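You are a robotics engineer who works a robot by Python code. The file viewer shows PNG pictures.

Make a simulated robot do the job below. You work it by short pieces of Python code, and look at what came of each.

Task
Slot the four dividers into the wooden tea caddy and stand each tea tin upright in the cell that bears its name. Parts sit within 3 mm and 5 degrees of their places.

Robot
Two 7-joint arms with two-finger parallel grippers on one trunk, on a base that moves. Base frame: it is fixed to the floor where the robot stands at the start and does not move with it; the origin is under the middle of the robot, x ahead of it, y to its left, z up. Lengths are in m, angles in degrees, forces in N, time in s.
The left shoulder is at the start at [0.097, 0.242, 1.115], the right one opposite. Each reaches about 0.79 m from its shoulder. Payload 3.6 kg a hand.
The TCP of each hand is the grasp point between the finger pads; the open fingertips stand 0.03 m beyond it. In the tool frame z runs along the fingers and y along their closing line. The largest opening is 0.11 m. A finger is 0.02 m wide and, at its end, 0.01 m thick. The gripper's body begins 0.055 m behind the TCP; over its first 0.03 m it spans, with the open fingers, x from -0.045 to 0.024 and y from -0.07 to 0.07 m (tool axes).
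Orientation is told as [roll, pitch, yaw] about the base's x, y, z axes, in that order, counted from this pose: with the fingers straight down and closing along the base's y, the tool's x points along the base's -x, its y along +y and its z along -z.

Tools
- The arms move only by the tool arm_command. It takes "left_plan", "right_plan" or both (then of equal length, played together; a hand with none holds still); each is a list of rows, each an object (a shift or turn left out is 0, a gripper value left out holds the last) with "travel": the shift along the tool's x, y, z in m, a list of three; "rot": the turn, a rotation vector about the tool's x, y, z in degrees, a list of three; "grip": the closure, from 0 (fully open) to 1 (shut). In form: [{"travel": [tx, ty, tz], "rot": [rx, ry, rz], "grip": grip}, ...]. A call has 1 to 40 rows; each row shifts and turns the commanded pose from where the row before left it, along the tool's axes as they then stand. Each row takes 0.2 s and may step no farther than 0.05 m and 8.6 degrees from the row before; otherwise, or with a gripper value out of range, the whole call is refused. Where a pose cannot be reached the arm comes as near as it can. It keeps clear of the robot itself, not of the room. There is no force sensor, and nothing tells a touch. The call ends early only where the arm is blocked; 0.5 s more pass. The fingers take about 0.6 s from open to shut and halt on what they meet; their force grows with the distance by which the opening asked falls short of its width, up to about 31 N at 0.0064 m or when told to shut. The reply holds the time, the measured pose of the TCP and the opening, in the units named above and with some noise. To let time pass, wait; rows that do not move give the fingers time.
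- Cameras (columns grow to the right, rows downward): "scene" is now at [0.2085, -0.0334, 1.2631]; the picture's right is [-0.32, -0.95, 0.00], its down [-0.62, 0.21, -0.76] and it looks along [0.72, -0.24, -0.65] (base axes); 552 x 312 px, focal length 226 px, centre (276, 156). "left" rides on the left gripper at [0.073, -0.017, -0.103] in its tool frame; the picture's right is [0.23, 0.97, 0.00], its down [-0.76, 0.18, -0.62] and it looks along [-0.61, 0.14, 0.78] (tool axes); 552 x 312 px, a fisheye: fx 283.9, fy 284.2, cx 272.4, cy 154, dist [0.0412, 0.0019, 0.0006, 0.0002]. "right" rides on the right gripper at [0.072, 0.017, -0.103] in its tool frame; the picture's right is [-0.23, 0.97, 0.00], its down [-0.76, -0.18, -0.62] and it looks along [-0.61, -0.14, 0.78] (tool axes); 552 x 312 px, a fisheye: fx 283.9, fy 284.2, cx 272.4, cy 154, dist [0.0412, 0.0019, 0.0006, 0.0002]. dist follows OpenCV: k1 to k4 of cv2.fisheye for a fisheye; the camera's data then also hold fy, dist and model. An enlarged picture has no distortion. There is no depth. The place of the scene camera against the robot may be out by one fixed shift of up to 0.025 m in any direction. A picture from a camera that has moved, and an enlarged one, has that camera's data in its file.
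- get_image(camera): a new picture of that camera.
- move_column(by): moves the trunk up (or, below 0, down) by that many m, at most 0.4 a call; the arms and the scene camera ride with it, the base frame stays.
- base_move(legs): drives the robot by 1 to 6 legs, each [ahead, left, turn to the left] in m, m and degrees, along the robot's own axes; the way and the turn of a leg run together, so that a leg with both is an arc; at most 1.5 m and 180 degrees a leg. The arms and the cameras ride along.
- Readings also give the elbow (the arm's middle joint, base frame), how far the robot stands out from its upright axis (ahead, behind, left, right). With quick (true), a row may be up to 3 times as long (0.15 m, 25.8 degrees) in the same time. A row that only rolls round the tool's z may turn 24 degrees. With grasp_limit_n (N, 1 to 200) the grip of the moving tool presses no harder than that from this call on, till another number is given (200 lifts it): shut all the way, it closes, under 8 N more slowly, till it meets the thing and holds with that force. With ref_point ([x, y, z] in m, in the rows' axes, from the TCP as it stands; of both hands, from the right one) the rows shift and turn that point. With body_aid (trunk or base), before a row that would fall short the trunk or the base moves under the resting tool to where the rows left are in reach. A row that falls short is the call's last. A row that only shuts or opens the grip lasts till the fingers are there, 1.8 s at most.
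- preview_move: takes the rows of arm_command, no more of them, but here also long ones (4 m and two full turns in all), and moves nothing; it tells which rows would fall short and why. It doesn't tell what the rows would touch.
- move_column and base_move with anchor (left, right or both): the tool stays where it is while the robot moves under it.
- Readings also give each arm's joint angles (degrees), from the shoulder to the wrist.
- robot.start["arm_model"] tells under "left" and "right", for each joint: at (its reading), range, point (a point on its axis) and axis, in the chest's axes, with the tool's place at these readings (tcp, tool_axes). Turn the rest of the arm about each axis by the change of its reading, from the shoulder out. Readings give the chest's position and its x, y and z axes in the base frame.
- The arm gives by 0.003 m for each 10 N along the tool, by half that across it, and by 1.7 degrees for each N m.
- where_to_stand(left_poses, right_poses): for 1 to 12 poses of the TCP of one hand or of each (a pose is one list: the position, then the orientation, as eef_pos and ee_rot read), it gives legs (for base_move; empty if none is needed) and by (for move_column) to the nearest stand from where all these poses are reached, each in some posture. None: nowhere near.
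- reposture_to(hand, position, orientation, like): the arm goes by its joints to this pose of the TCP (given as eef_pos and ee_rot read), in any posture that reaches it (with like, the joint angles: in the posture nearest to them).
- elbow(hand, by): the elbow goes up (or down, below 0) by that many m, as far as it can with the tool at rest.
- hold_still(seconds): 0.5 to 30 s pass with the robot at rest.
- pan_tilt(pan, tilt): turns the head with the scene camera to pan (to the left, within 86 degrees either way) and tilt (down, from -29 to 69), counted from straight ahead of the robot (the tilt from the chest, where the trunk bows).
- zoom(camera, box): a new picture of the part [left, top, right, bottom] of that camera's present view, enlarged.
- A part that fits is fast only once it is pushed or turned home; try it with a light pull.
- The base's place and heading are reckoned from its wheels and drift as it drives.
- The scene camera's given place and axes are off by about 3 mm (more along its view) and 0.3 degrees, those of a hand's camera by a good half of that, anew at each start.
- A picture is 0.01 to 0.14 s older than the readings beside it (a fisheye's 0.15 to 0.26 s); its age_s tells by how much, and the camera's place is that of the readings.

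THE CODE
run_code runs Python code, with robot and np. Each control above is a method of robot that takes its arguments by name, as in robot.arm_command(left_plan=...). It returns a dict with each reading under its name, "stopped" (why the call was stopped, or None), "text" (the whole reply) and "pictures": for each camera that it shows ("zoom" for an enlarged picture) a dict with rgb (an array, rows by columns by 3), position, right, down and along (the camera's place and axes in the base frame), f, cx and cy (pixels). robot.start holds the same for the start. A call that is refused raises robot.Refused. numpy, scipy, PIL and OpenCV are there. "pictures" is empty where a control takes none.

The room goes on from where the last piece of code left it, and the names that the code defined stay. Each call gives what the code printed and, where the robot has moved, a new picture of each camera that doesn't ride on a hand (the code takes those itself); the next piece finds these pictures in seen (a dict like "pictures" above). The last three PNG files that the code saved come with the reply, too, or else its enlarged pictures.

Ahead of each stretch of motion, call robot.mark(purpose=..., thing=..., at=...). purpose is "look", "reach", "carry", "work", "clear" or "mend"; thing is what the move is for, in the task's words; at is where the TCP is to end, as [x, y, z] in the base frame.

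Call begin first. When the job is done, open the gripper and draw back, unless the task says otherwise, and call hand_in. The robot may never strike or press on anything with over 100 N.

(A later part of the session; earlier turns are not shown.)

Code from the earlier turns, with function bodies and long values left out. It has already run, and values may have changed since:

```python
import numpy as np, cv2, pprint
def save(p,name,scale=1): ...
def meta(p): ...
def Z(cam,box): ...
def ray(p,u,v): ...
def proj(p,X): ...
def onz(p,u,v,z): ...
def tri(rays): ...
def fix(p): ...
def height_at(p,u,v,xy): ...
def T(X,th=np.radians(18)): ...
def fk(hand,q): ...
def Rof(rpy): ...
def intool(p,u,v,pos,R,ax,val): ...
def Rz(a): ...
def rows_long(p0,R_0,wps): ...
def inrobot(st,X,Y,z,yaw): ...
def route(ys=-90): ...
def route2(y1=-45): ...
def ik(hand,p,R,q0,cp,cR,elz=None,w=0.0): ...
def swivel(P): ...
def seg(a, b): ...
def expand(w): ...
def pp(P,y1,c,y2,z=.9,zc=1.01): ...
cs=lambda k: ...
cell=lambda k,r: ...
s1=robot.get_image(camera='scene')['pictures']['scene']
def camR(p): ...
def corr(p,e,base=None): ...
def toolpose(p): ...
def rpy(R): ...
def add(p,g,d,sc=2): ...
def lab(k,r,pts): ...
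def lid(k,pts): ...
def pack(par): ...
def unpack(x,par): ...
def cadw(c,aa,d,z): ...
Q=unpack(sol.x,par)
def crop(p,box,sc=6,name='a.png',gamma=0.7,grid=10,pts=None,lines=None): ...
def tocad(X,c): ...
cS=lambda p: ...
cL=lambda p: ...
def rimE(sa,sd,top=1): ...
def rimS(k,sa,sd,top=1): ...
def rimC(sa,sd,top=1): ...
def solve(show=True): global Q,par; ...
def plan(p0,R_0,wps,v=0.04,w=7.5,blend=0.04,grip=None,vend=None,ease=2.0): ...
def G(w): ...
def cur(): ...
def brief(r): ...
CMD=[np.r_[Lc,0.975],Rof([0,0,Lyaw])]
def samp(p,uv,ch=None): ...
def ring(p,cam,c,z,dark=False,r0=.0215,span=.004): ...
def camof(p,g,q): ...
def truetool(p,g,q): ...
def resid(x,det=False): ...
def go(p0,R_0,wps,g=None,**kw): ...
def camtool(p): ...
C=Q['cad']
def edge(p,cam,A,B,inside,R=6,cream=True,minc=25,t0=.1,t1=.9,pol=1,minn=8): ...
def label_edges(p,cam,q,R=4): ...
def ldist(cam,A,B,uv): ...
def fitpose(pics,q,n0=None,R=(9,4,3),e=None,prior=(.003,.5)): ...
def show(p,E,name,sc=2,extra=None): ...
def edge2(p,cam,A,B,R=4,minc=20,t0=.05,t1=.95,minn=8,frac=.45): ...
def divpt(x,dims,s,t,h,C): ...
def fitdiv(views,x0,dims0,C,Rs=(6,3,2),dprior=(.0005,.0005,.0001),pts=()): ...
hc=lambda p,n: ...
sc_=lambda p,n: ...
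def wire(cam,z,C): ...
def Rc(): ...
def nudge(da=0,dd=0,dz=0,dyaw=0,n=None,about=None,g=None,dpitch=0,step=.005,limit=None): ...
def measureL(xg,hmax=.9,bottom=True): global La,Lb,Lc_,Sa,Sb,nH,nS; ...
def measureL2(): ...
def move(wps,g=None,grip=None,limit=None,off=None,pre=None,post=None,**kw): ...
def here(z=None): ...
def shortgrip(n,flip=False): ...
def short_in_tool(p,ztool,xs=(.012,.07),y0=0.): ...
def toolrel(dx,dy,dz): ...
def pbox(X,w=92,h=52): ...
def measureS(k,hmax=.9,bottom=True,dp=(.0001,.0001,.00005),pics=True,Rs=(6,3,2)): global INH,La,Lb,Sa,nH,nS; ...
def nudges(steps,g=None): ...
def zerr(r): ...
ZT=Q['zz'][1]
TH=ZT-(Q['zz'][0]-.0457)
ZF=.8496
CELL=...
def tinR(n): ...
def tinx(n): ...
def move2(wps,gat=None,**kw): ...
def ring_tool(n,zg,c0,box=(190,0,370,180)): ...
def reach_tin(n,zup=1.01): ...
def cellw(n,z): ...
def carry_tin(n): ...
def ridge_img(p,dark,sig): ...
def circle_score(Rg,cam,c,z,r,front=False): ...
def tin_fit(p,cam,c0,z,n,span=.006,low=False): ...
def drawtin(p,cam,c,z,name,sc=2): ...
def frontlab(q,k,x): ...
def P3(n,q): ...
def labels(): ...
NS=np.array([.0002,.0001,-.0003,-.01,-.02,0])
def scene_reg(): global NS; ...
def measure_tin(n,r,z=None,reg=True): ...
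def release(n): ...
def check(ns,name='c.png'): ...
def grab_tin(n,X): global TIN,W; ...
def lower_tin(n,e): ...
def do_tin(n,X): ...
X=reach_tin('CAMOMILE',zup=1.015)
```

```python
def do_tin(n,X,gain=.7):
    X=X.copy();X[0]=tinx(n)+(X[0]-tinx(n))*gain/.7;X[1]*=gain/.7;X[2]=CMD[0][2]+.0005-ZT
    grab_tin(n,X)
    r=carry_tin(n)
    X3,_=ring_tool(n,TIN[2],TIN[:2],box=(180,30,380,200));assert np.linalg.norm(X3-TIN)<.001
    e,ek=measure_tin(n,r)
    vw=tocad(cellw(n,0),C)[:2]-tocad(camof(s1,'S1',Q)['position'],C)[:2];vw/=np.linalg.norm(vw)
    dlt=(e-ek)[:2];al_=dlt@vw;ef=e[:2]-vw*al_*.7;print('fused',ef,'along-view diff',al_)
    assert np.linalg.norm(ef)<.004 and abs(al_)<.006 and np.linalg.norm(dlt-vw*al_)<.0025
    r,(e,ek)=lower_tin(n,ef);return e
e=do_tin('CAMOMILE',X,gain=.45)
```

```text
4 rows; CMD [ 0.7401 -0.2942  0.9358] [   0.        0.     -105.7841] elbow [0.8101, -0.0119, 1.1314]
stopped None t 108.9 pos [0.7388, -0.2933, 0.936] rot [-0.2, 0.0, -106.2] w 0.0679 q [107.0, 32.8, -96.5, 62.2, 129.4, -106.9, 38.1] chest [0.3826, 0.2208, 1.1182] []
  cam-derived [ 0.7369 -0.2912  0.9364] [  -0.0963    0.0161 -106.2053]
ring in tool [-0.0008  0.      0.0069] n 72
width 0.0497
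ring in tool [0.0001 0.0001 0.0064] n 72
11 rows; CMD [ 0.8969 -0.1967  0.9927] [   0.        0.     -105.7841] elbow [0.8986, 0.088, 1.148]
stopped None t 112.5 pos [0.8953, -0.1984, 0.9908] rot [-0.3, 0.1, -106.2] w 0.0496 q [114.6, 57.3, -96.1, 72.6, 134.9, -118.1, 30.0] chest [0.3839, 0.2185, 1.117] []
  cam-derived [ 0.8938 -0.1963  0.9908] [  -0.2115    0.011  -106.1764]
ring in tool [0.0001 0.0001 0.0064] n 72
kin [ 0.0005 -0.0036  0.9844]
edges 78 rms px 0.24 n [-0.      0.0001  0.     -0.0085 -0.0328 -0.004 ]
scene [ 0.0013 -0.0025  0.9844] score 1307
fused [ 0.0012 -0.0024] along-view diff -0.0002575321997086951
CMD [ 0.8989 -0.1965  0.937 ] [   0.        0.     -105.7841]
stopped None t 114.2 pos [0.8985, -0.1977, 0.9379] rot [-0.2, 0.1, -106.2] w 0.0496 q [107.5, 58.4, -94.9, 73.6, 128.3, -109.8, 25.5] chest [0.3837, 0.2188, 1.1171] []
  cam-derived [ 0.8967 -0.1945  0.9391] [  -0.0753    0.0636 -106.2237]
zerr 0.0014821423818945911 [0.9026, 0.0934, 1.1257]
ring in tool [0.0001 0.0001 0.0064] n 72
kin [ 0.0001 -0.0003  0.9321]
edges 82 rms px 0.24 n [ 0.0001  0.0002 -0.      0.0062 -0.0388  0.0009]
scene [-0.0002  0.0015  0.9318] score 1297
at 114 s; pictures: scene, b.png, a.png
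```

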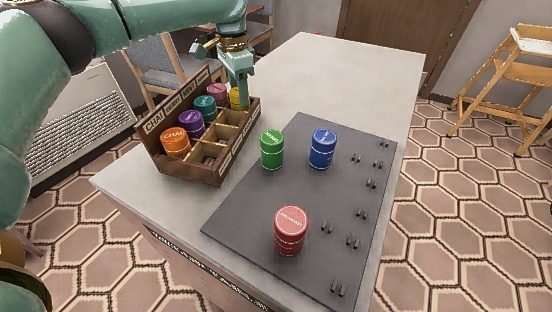

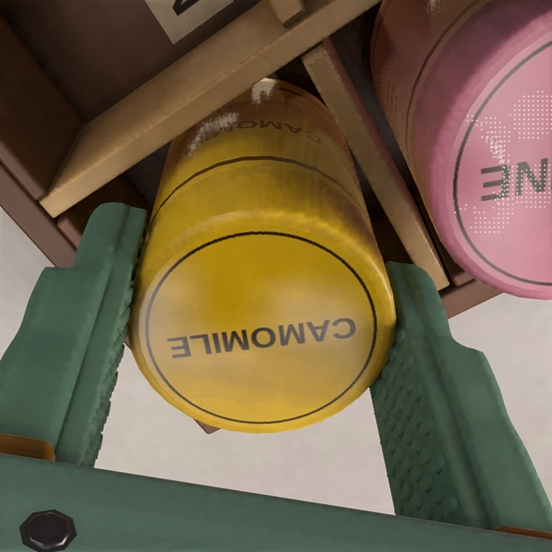

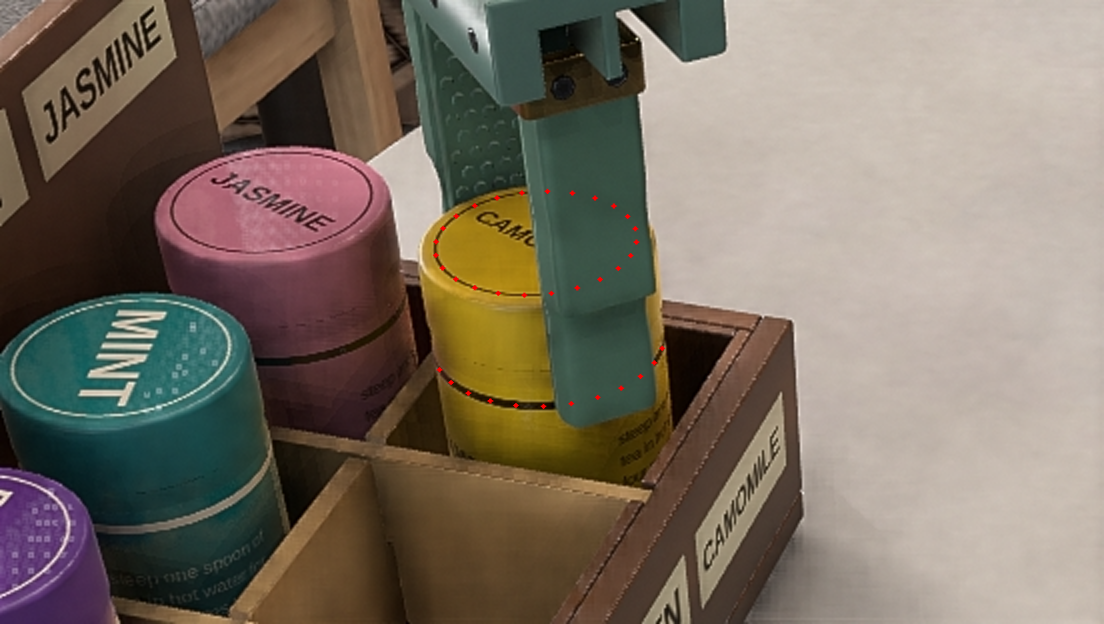

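```python
def lower_tin(n,e):
    zc=ZF+TH+TIN[2]-.0014;dz=zc-CMD[0][2];fr=np.array([.09,.19,.24,.21,.14,.085,.045]);fr/=fr.sum()
    lat=np.array([.5,.5,0,0,0,0,0])
    r=nudges([(-e[0]*l_*.5,-e[1]*l_*.5,dz*f_) for f_,l_ in zip(fr,lat)]);print('zerr',zerr(r),r['left_elbow'])
    X,p=ring_tool(n,TIN[2],TIN[:2],box=(180,30,380,200));save(p,'b.png',1)
    return r,measure_tin(n,r,z=ZF+TH)
release('CAMOMILE')
X=reach_tin('GREEN',zup=1.0)
check(['CHAI','BERRY','MINT','JASMINE','CAMOMILE'])
```

```text
open 0.0576
8 rows; CMD [ 0.7139 -0.1344  0.974 ] [   0.        0.     -105.7841] elbow [0.8971, 0.0853, 1.1639]
stopped None t 116.8 pos [0.7116, -0.1369, 0.9755] rot [-0.1, 0.2, -106.0] w 0.0677 q [117.1, 56.3, -99.6, 110.7, 133.9, -109.2, 63.9] chest [0.3832, 0.2218, 1.1211] []
  cam-derived [ 0.7121 -0.1342  0.9732] [  -0.0943    0.0499 -106.0508]
ring in tool [0.0016 0.0014 0.0472] n 72
edges 82 rms px 0.24 n [ 0.0001  0.0002  0.0001  0.0005 -0.0362  0.0025]
CHECK CHAI [ 1.  -0.3] score 2659
CHECK BERRY [0. 0.] score 2380
CHECK MINT [-0.5  0.2] score 2375
CHECK JASMINE [-0.3 -1.4] score 1911
CHECK CAMOMILE [-0.3  1.4] score 2555
at 117 s; pictures: scene, a.png, c.png
```

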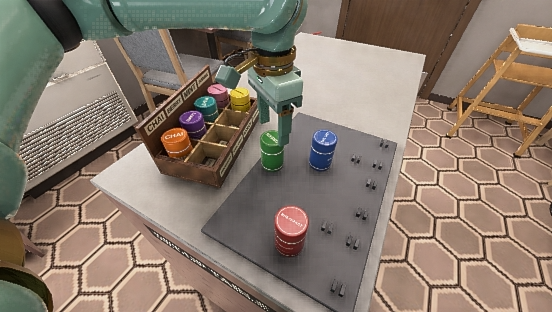

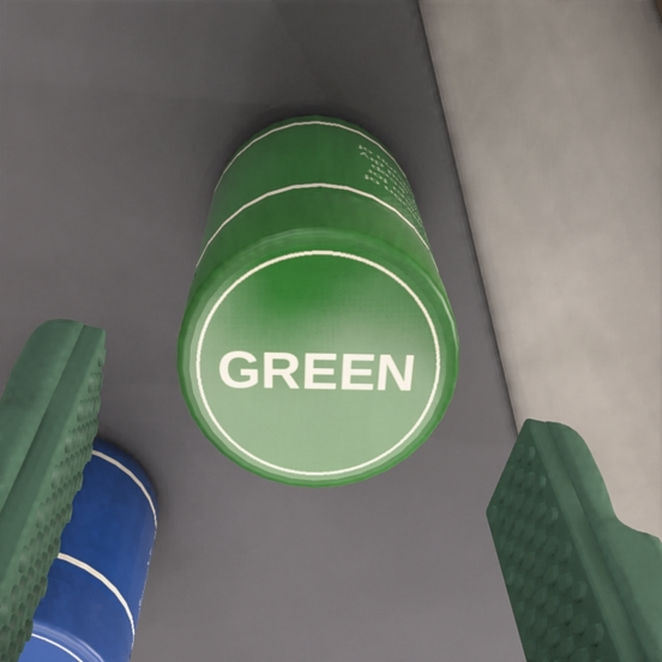

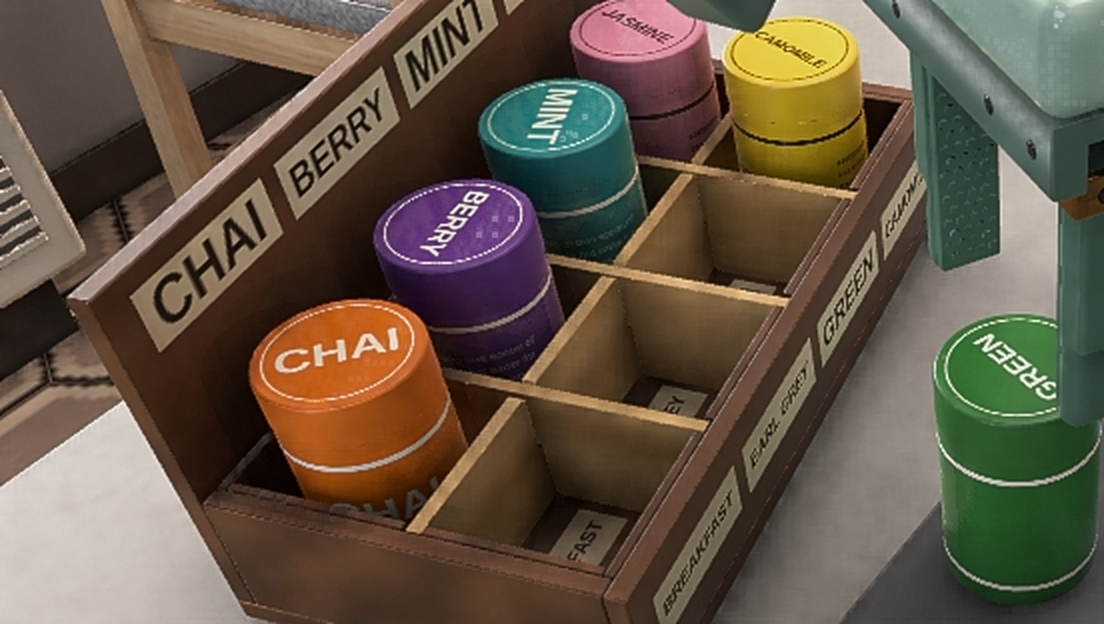

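```python
e=do_tin('GREEN',X,gain=.5)
```

```text
4 rows; CMD [ 0.7149 -0.1338  0.9358] [   0.        0.     -105.7841] elbow [0.8971, 0.0908, 1.1418]
stopped None t 118.0 pos [0.7166, -0.134, 0.9351] rot [-0.2, 0.2, -106.3] w 0.0677 q [111.6, 57.3, -99.7, 111.5, 127.1, -104.6, 61.5] chest [0.383, 0.2218, 1.1212] []
  cam-derived [ 0.7145 -0.1329  0.9359] [  -0.1091    0.1136 -106.1301]
ring in tool [-0.0013 -0.0018  0.0084] n 72
width 0.0496
ring in tool [-0.0012  0.0002  0.0079] n 72
10 rows; CMD [ 0.8654 -0.1386  0.9942] [   0.        0.     -105.7841] elbow [0.919, 0.1421, 1.1489]
stopped None t 121.6 pos [0.8659, -0.1399, 0.9944] rot [0.2, 0.2, -106.2] w 0.0496 q [116.5, 67.6, -96.4, 93.6, 135.8, -118.9, 41.2] chest [0.3831, 0.2218, 1.1212] []
  cam-derived [ 0.8639 -0.1381  0.9928] [   0.2361   -0.0068 -106.1642]
ring in tool [-0.0012  0.0002  0.0079] n 72
kin [-0.0003 -0.0018  0.9857]
edges 84 rms px 0.23 n [ 0.0001  0.0002 -0.      0.0026 -0.0315 -0.0019]
scene [ 0.0009 -0.0012  0.9857] score 1396
fused [ 0.0005 -0.0009] along-view diff -0.0007114469447608321
CMD [ 0.8659 -0.1386  0.9383] [   0.        0.     -105.7841]
stopped None t 123.4 pos [0.8656, -0.1401, 0.939] rot [0.2, 0.0, -106.1] w 0.0496 q [108.8, 68.7, -95.9, 95.1, 127.3, -109.4, 36.5] chest [0.383, 0.222, 1.1212] []
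  cam-derived [ 0.8655 -0.1372  0.9397] [   0.2364   -0.1025 -106.0929]
zerr 0.000997374456837452 [0.9239, 0.1438, 1.1298]
ring in tool [-0.0012  0.0002  0.0079] n 72
kin [-0.0002 -0.0011  0.9314]
edges 82 rms px 0.24 n [ 0.0001  0.0002 -0.0001  0.0037 -0.0371  0.0036]
scene [0.0007 0.0002 0.9318] score 1436
at 123 s; pictures: scene, b.png, a.png
```

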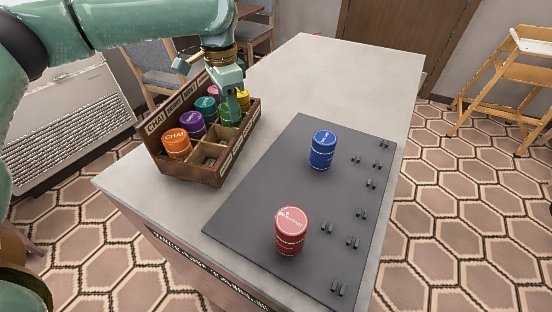

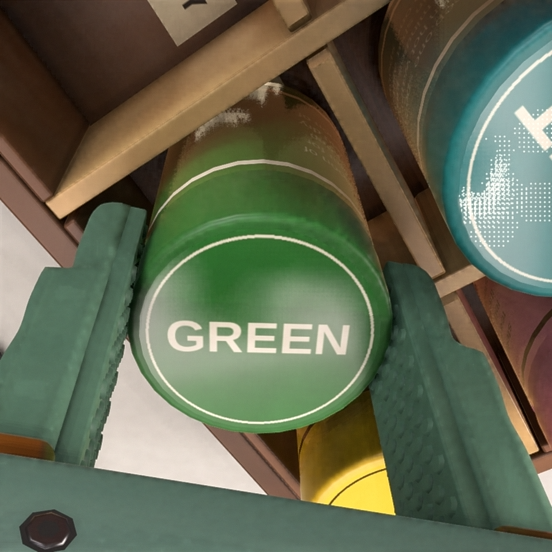

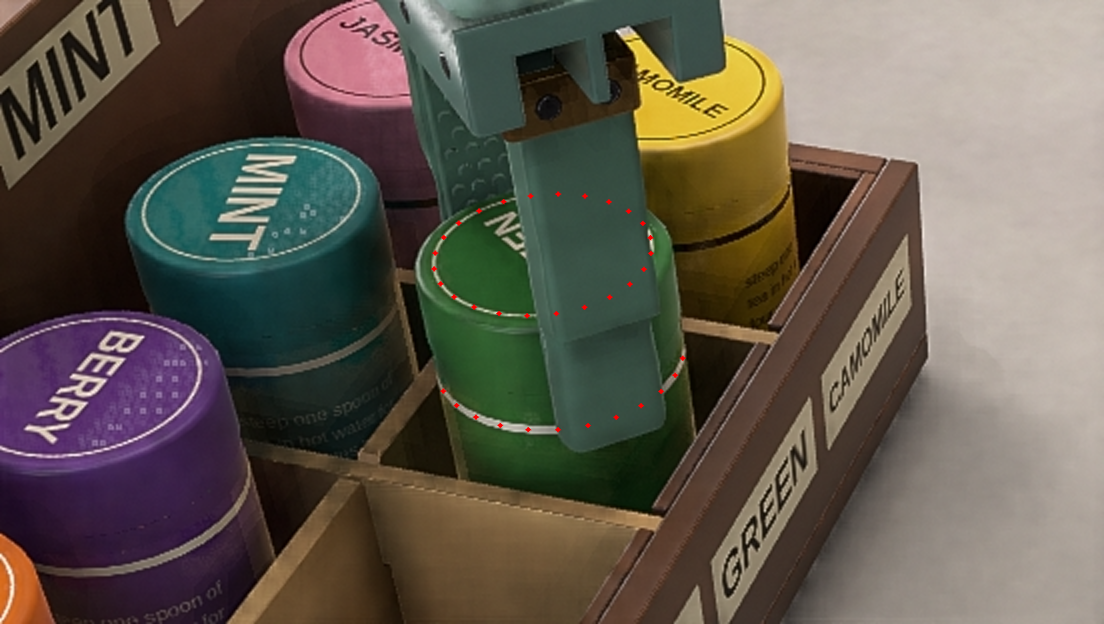

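```python
release('GREEN')
X=reach_tin('EARL GREY',zup=1.0)
check(['MINT','JASMINE','CAMOMILE','GREEN'])
assert np.linalg.norm(X[:2])<.005
e=do_tin('EARL GREY',X,gain=.5)
```

```text
open 0.0576
9 rows; CMD [ 0.6383 -0.2134  0.974 ] [   0.        0.     -105.7841] elbow [0.8249, 0.0049, 1.1716]
stopped None t 126.3 pos [0.6389, -0.2149, 0.9739] rot [0.0, 0.1, -106.1] w 0.0675 q [115.0, 36.5, -99.0, 92.7, 134.1, -107.0, 64.3] chest [0.3827, 0.2209, 1.119] []
  cam-derived [ 0.6357 -0.213   0.9738] [  -0.0312   -0.06   -106.1054]
ring in tool [0.0004 0.0009 0.0451] n 72
edges 84 rms px 0.24 n [-0.      0.0002  0.0002 -0.0014 -0.0469  0.    ]
CHECK MINT [-0.7  0. ] score 2414
CHECK JASMINE [-0.4 -1.4] score 2043
CHECK CAMOMILE [-0.2  1.4] score 2160
CHECK GREEN [ 0.9 -0. ] score 2658
4 rows; CMD [ 0.6388 -0.2134  0.9358] [   0.        0.     -105.7841] elbow [0.8271, 0.0025, 1.1445]
stopped None t 127.5 pos [0.6373, -0.2142, 0.9378] rot [0.0, 0.0, -106.1] w 0.0675 q [110.5, 36.9, -99.1, 93.5, 128.4, -103.1, 63.1] chest [0.3826, 0.2209, 1.119] []
  cam-derived [ 0.6363 -0.2119  0.937 ] [   0.0321    0.0408 -106.1087]
ring in tool [-0.0001  0.0003  0.0087] n 72
width 0.0499
ring in tool [-0.0004  0.0001  0.0078] n 72
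12 rows; CMD [ 0.8335 -0.0826  0.9942] [   0.        0.     -105.7841] elbow [0.9297, 0.1888, 1.144]
stopped None t 131.7 pos [0.8338, -0.0824, 0.9972] rot [0.0, 0.1, -106.1] w 0.0499 q [123.2, 75.8, -100.5, 110.4, 139.2, -120.2, 50.8] chest [0.3828, 0.2211, 1.119] []
  cam-derived [ 0.8324 -0.0807  0.9978] [  -0.0369    0.1218 -106.1134]
ring in tool [-0.0004  0.0001  0.0078] n 72
kin [ 0.001  -0.0011  0.9897]
edges 76 rms px 0.24 n [ 0.0001  0.0002 -0.      0.0044 -0.0324 -0.    ]
scene [ 0.0021 -0.0004  0.9897] score 1562
fused [ 0.0018 -0.0002] along-view diff -0.0006102674880309864
CMD [ 0.834  -0.0833  0.9383] [   0.        0.     -105.7841]
stopped None t 133.4 pos [0.8345, -0.0847, 0.9398] rot [0.0, 0.1, -106.1] w 0.0499 q [114.6, 76.7, -101.1, 111.7, 128.0, -109.2, 44.9] chest [0.3827, 0.2209, 1.119] []
  cam-derived [ 0.8334 -0.0822  0.9393] [   0.0675    0.0097 -106.0773]
zerr 0.0012918037414577643 [0.9333, 0.1865, 1.1264]
ring in tool [-0.0004  0.0001  0.0078] n 72
kin [-0.0011 -0.0012  0.9317]
edges 72 rms px 0.23 n [-0.      0.0003  0.0001  0.0159 -0.026  -0.0056]
scene [-0.0011  0.0003  0.9318] score 1559
at 133 s; pictures: scene, c.png, b.png, a.png
```

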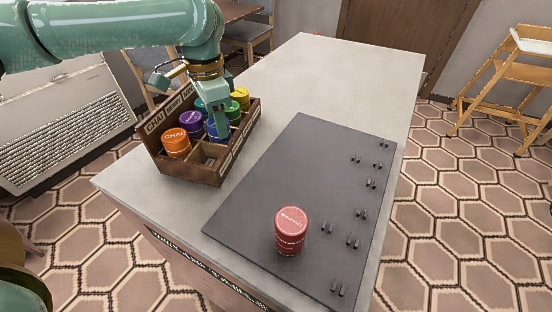

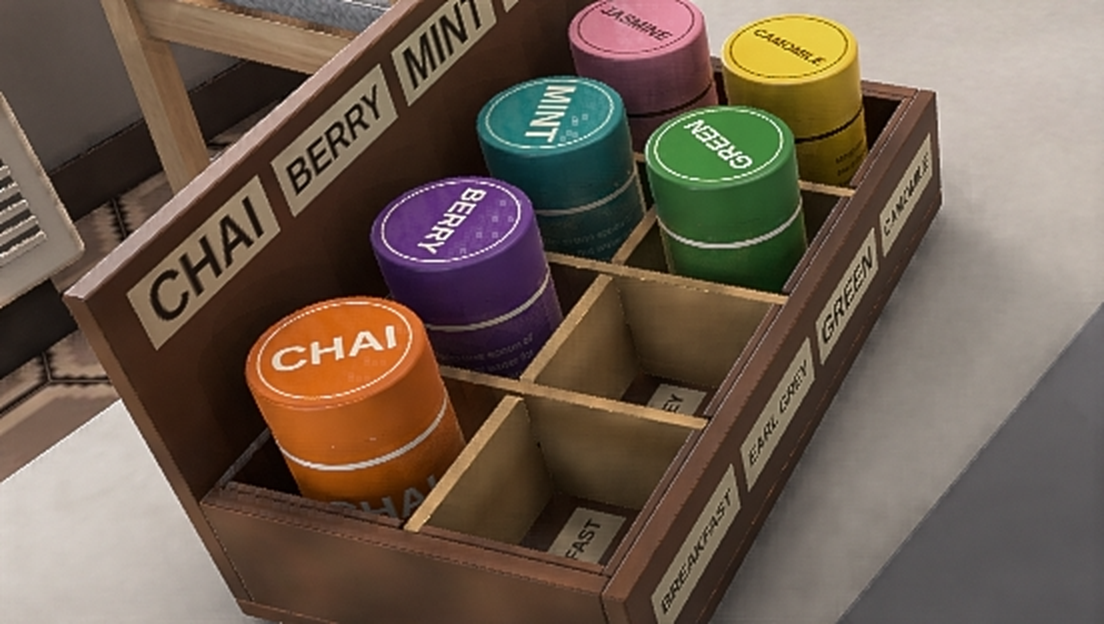

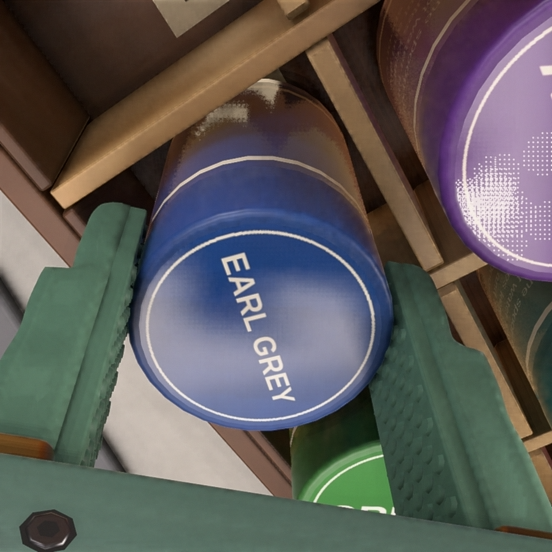

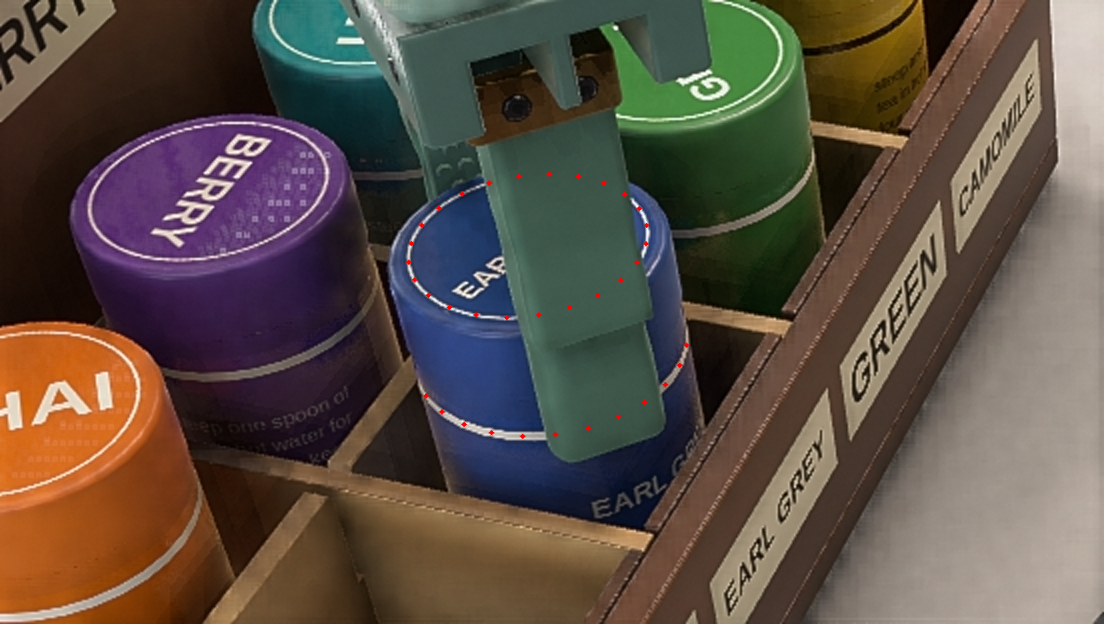

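```python
release('EARL GREY')
X=reach_tin('BREAKFAST',zup=1.0)
assert np.linalg.norm(X[:2])<.005
tg=cellw('BREAKFAST',0);R=CMD[1]
rows=plan(CMD[0],R,[(here(.936)[0],R),(here(1.02)[0],R),(np.r_[tg[:2],1.04],R),(np.r_[tg[:2],.937],R)])
print(robot.preview_move(left_plan=rows)['text'])
```

```text
open 0.0577
10 rows; CMD [ 0.5611 -0.0258  0.974 ] [   0.        0.     -105.7841] elbow [0.8467, 0.0334, 1.2052]
stopped None t 136.5 pos [0.5637, -0.0262, 0.9736] rot [0.0, 0.0, -106.0] w 0.0676 q [123.6, 41.4, -100.9, 136.7, 132.9, -97.1, 97.4] chest [0.3831, 0.2218, 1.1208] []
  cam-derived [ 0.5615 -0.0235  0.975 ] [   0.0554    0.0085 -105.9548]
ring in tool [-0.0016 -0.0014  0.0457] n 72
every row is in reach
at 136 s; pictures: scene, a.png
```

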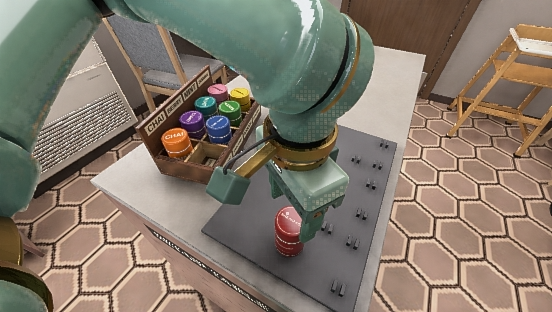

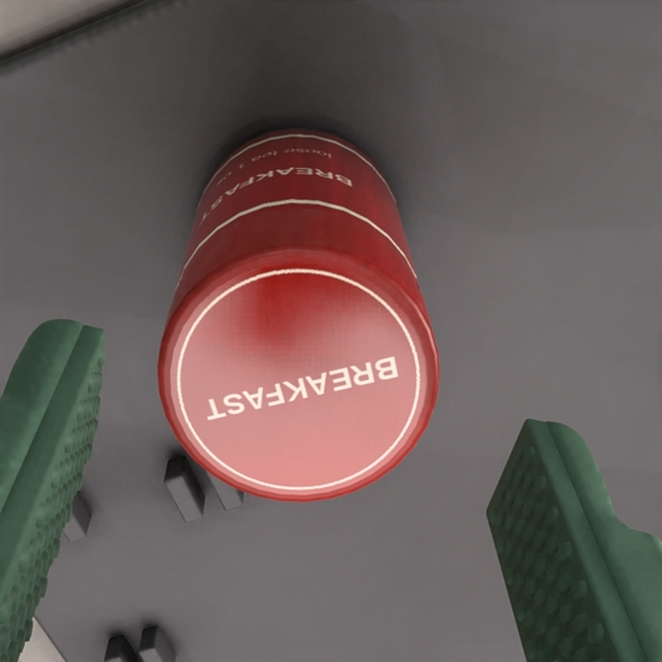

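```python
e=do_tin('BREAKFAST',X,gain=.5)
```

```text
4 rows; CMD [ 0.5602 -0.0264  0.9358] [   0.        0.     -105.7841] elbow [0.8402, 0.0244, 1.1764]
stopped None t 137.5 pos [0.5611, -0.0259, 0.9361] rot [-0.1, 0.0, -106.1] w 0.0676 q [117.9, 40.5, -103.6, 137.3, 124.1, -94.6, 98.4] chest [0.383, 0.2217, 1.1207] []
  cam-derived [ 0.5611 -0.0247  0.9372] [  -0.0317   -0.0249 -106.0084]
ring in tool [0.0005 0.0009 0.0101] n 72
width 0.0495
ring in tool [-0.0001  0.      0.0074] n 72
12 rows; CMD [ 0.8016 -0.0261  0.9937] [   0.        0.     -105.7841] elbow [0.9373, 0.2283, 1.1408]
stopped None t 141.6 pos [0.8028, -0.0231, 0.9944] rot [-0.2, 0.0, -106.0] w 0.0495 q [128.5, 83.5, -103.9, 125.9, 141.5, -121.5, 59.6] chest [0.3832, 0.2219, 1.1208] []
  cam-derived [ 0.8017 -0.0217  0.9942] [  -0.1659    0.0289 -106.099 ]
ring in tool [-0.0002  0.      0.0074] n 72
kin [0.0028 0.0011 0.9869]
edges 56 rms px 0.23 n [-0.      0.0002  0.0003  0.0036 -0.016  -0.0068]
scene [0.004  0.0003 0.9869] score 1637
fused [0.0032 0.0009] along-view diff -0.0013705536068707668
CMD [ 0.802  -0.0277  0.9378] [   0.        0.     -105.7841]
stopped None t 143.2 pos [0.8022, -0.0292, 0.9389] rot [-0.1, 0.1, -106.0] w 0.0495 q [120.0, 83.6, -106.1, 126.4, 128.0, -109.6, 53.0] chest [0.383, 0.2218, 1.1208] []
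  cam-derived [ 0.8013 -0.0283  0.9398] [  -0.1498    0.1512 -105.9945]
zerr 0.0015061925895598627 [0.9371, 0.2242, 1.1267]
ring in tool [-0.0002  0.      0.0074] n 72
kin [-0.0024 -0.0024  0.932 ]
edges 62 rms px 0.23 n [-0.      0.0002  0.0001  0.0003 -0.0279 -0.0095]
scene [-0.0021 -0.0013  0.9318] score 1630
at 143 s; pictures: scene, b.png, a.png
```

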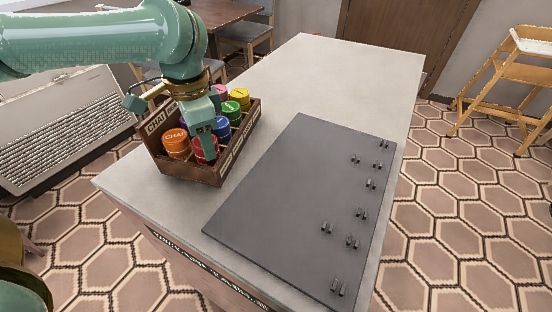

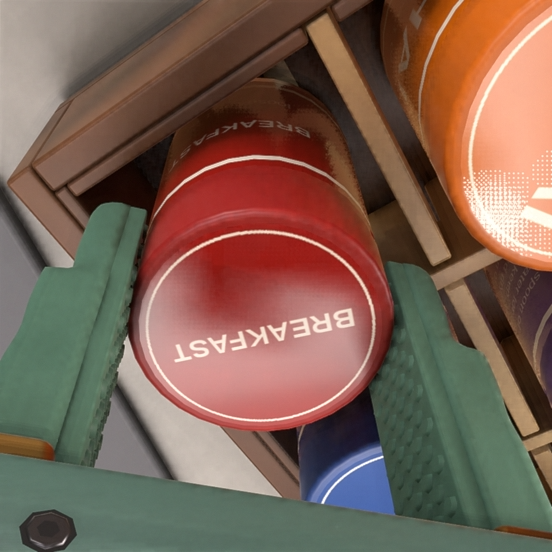

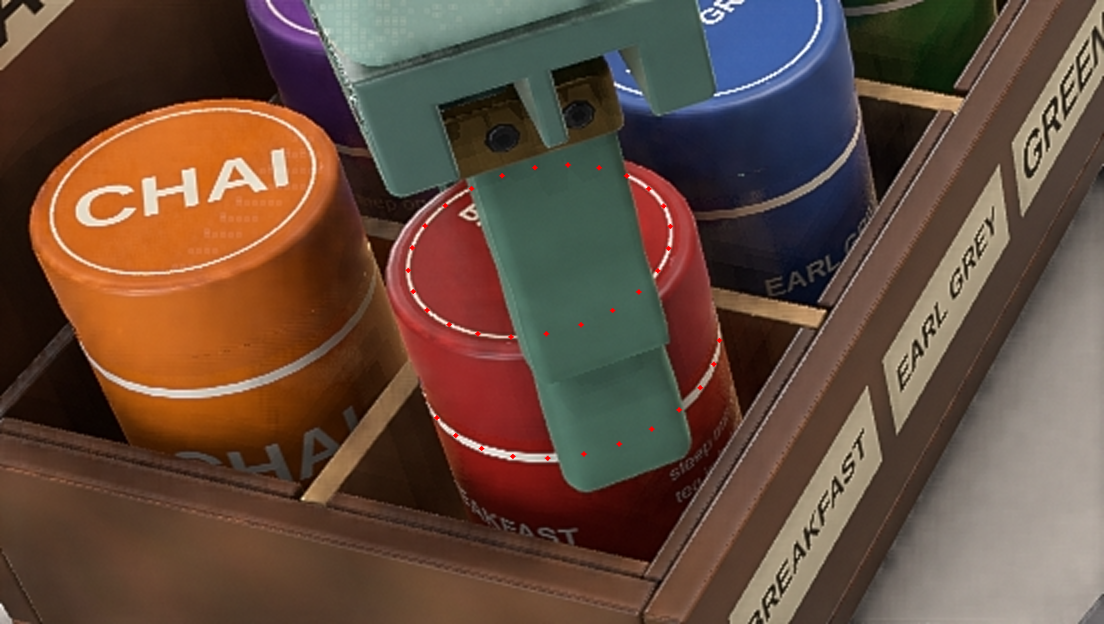

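```python
r=nudges([(.0011,.0007,.0003),(.001,.0006,0)])
e,ek=measure_tin('BREAKFAST',r,z=ZF+TH)
```

```text
CMD [ 0.8021 -0.0253  0.9381] [   0.        0.     -105.7841]
stopped None t 143.8 pos [0.8027, -0.0265, 0.9388] rot [-0.2, 0.0, -106.0] w 0.0495 q [120.0, 84.2, -106.0, 126.9, 128.0, -109.7, 53.0] chest [0.383, 0.2219, 1.1207] []
  cam-derived [ 0.7998 -0.0236  0.9394] [  -0.212    -0.0228 -106.0713]
kin [ 0.001  -0.0011  0.9317]
edges 62 rms px 0.23 n [ 0.0001  0.0001  0.0001 -0.001  -0.0265 -0.0071]
scene [ 0.0001 -0.0011  0.9318] score 1641
at 144 s; pictures: scene, a.png
```

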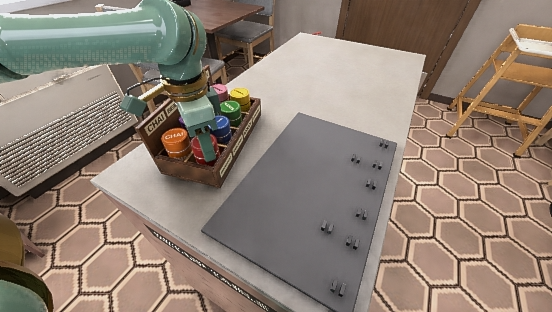

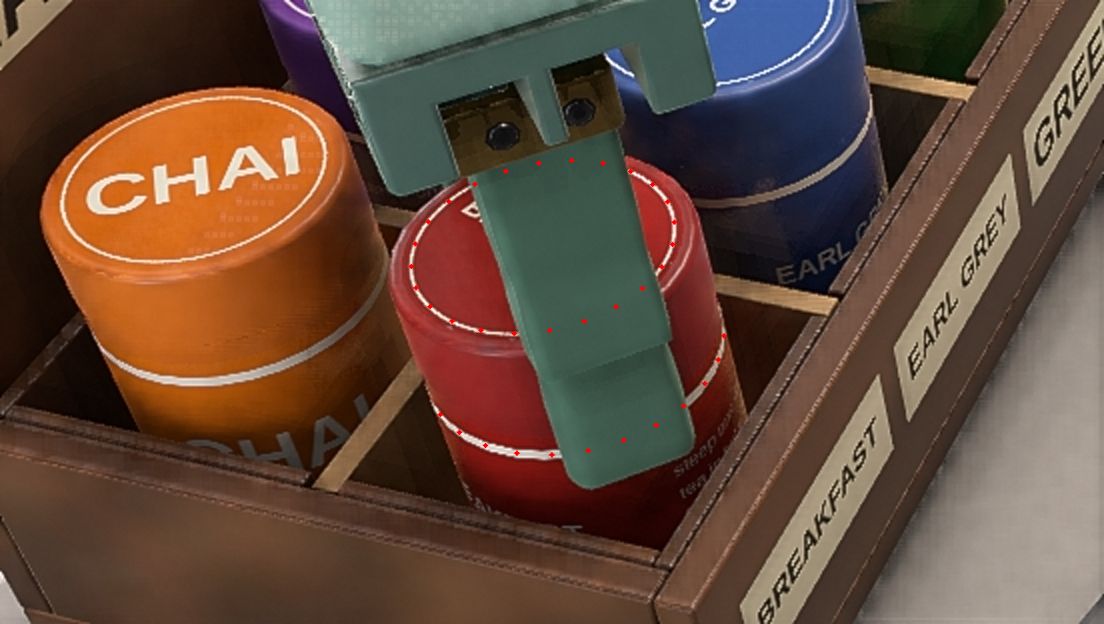

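```python
release('BREAKFAST')
robot.mark(purpose='clear',thing='tea caddy',at=[0.68,-0.13,1.07])
R=CMD[1].copy()
r=move2([here(1.02),(np.array([0.68,-0.13,1.07]),R)],gat=(4,0.0),blend=[.04],v=.04)
check(list(CELL),name='c.png')
Sa=Z('scene',[135,60,275,195]);save(Sa,'a.png',2.5)
lf=robot.get_image(camera='left')['pictures']['left'];save(lf,'l.png',2)
```

```text
open 0.0577
8 rows; CMD [ 0.6795 -0.1304  1.069 ] [   0.        0.     -105.7841] elbow [0.8737, 0.0808, 1.2198]
stopped None t 146.6 pos [0.6798, -0.1307, 1.0713] rot [0.0, 0.3, -106.1] w 0.1094 q [131.7, 50.0, -100.9, 107.6, 151.3, -118.1, 71.8] chest [0.3831, 0.2216, 1.1203] []
  cam-derived [ 0.6787 -0.1284  1.0695] [  -0.0294    0.1505 -105.9422]
edges 84 rms px 0.24 n [ 0.0002  0.0002 -0.      0.0066 -0.04   -0.0026]
CHECK CHAI [ 0.9 -0.3] score 2613
CHECK BERRY [0. 0.] score 2390
CHECK MINT [-0.5  0.2] score 2361
CHECK JASMINE [-0.2 -1.4] score 2058
CHECK BREAKFAST [ 0.7 -0.5] score 2657
CHECK EARL GREY [-0.4 -0. ] score 2367
CHECK GREEN [ 0.9 -0.1] score 2233
CHECK CAMOMILE [-0.2  1.4] score 2168
at 147 s; pictures: scene, c.png, a.png, l.png
```

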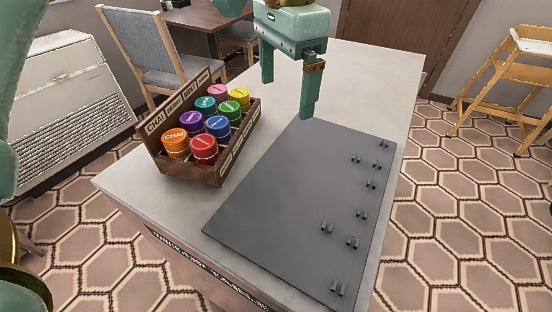

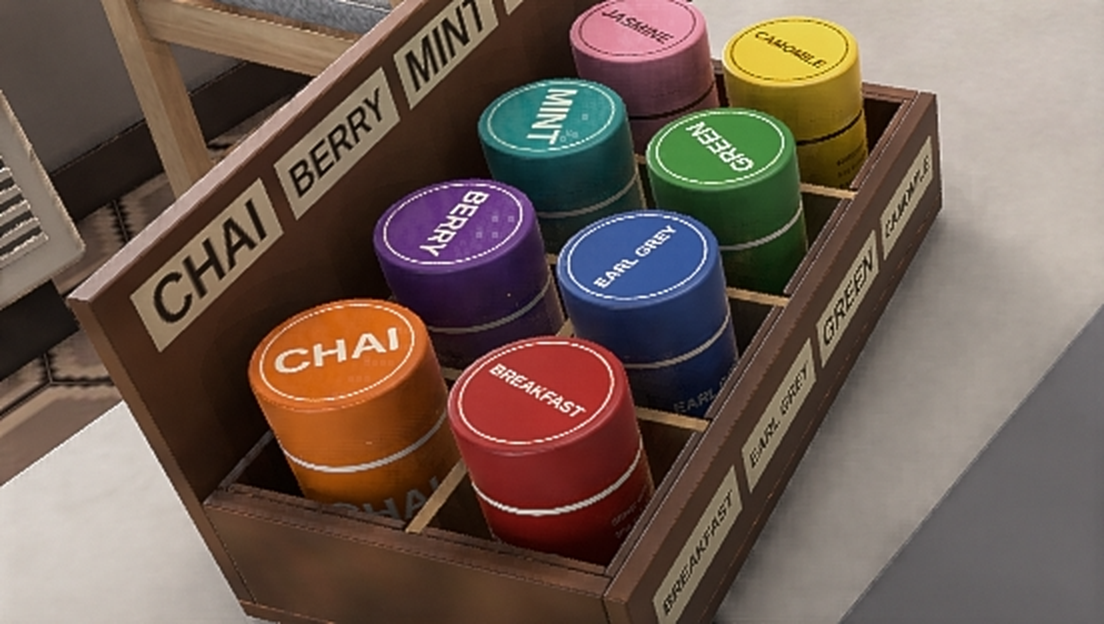

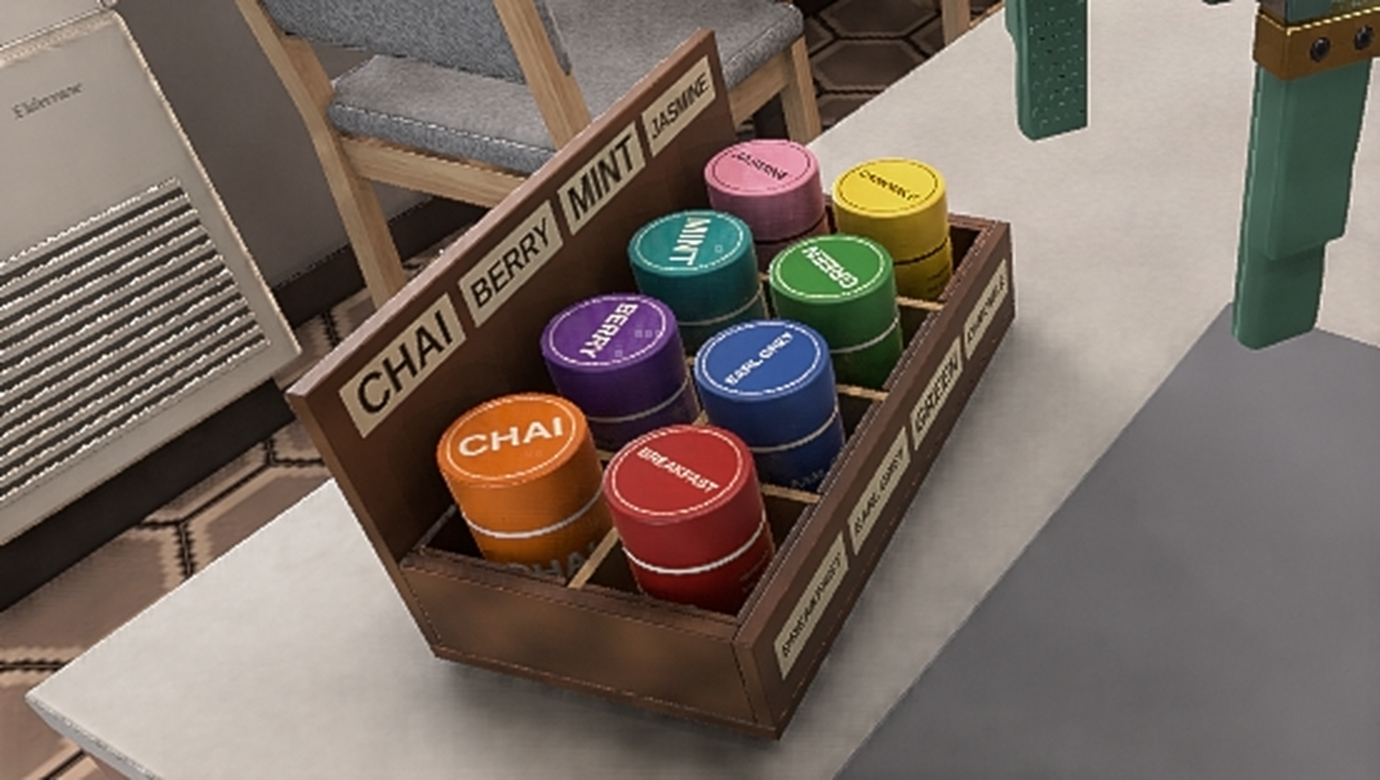

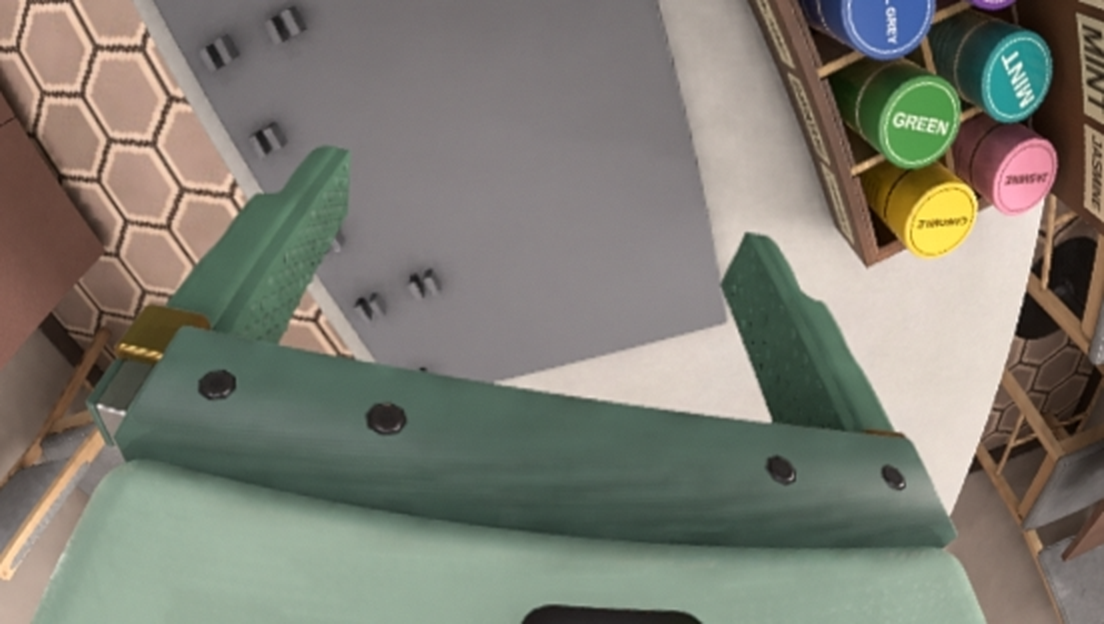

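```python
zs=ZF+.0457
p=Z('scene',[180,100,272,175]);cam=sc_(p,NS)
for k in(1,0,-1):
    A_,B_=cadw(C,k*.0651-.0025,-.050,zs),cadw(C,k*.0651-.0025,-.064,zs)
    e=edge2(p,cam,A_,B_,R=7,minn=5)
    if e:
        X=[height_at(cam,*uv,(onz(cam,*uv,zs))[:2]) for uv in e];o,d=ray(cam,*np.mean(e,0));oc,dc=tocad(o,C),tocad(o+d,C)-tocad(o,C)
        print('short',k,'top z - seated (mm)',round(((oc+dc*(k*.0651-.0025-oc[0])/dc[0])[2]-zs)*1e3,1))
p2=Z('scene',[150,130,242,182]);cam=sc_(p2,NS)
e=edge2(p2,cam,cadw(C,.10,.0025,zs),cadw(C,.128,.0025,zs),R=6,minn=5)
o,d=ray(cam,*np.mean(e,0));oc,dc=tocad(o,C),tocad(o+d,C)-tocad(o,C);print('long top z - seated (mm)',round(((oc+dc*(.0025-oc[1])/dc[1])[2]-zs)*1e3,1))
save(p,'a.png',2)
```

```text
short 1 top z - seated (mm) 0.5
short 0 top z - seated (mm) -0.3
short -1 top z - seated (mm) -0.2
long top z - seated (mm) -0.2
at 147 s; pictures: a.png
```

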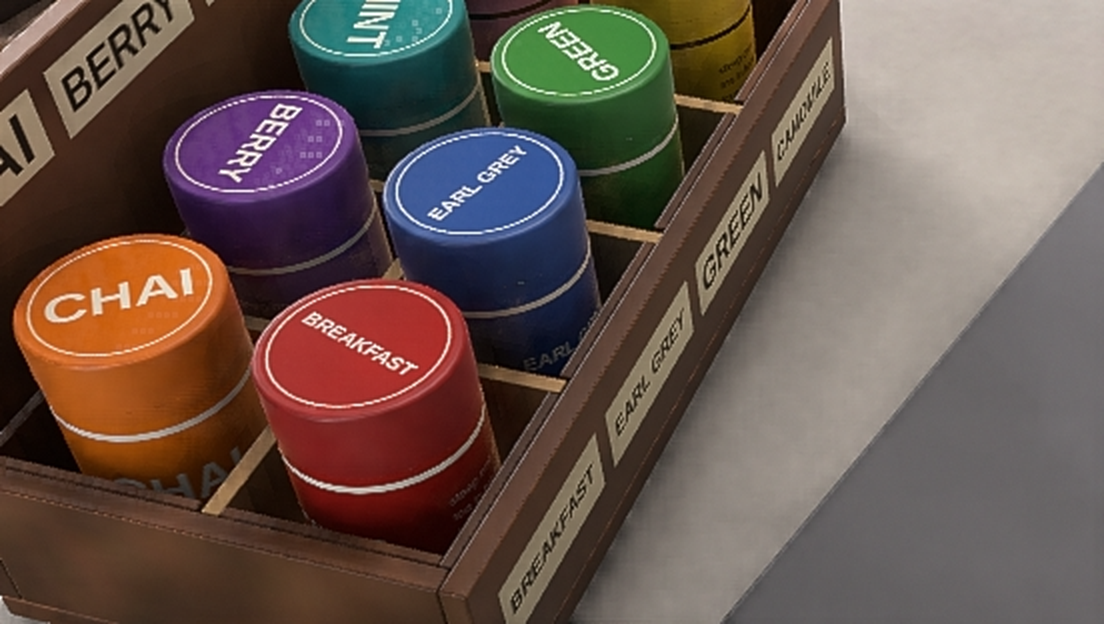

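Request:
hand_in()

```text
Handed in.
```

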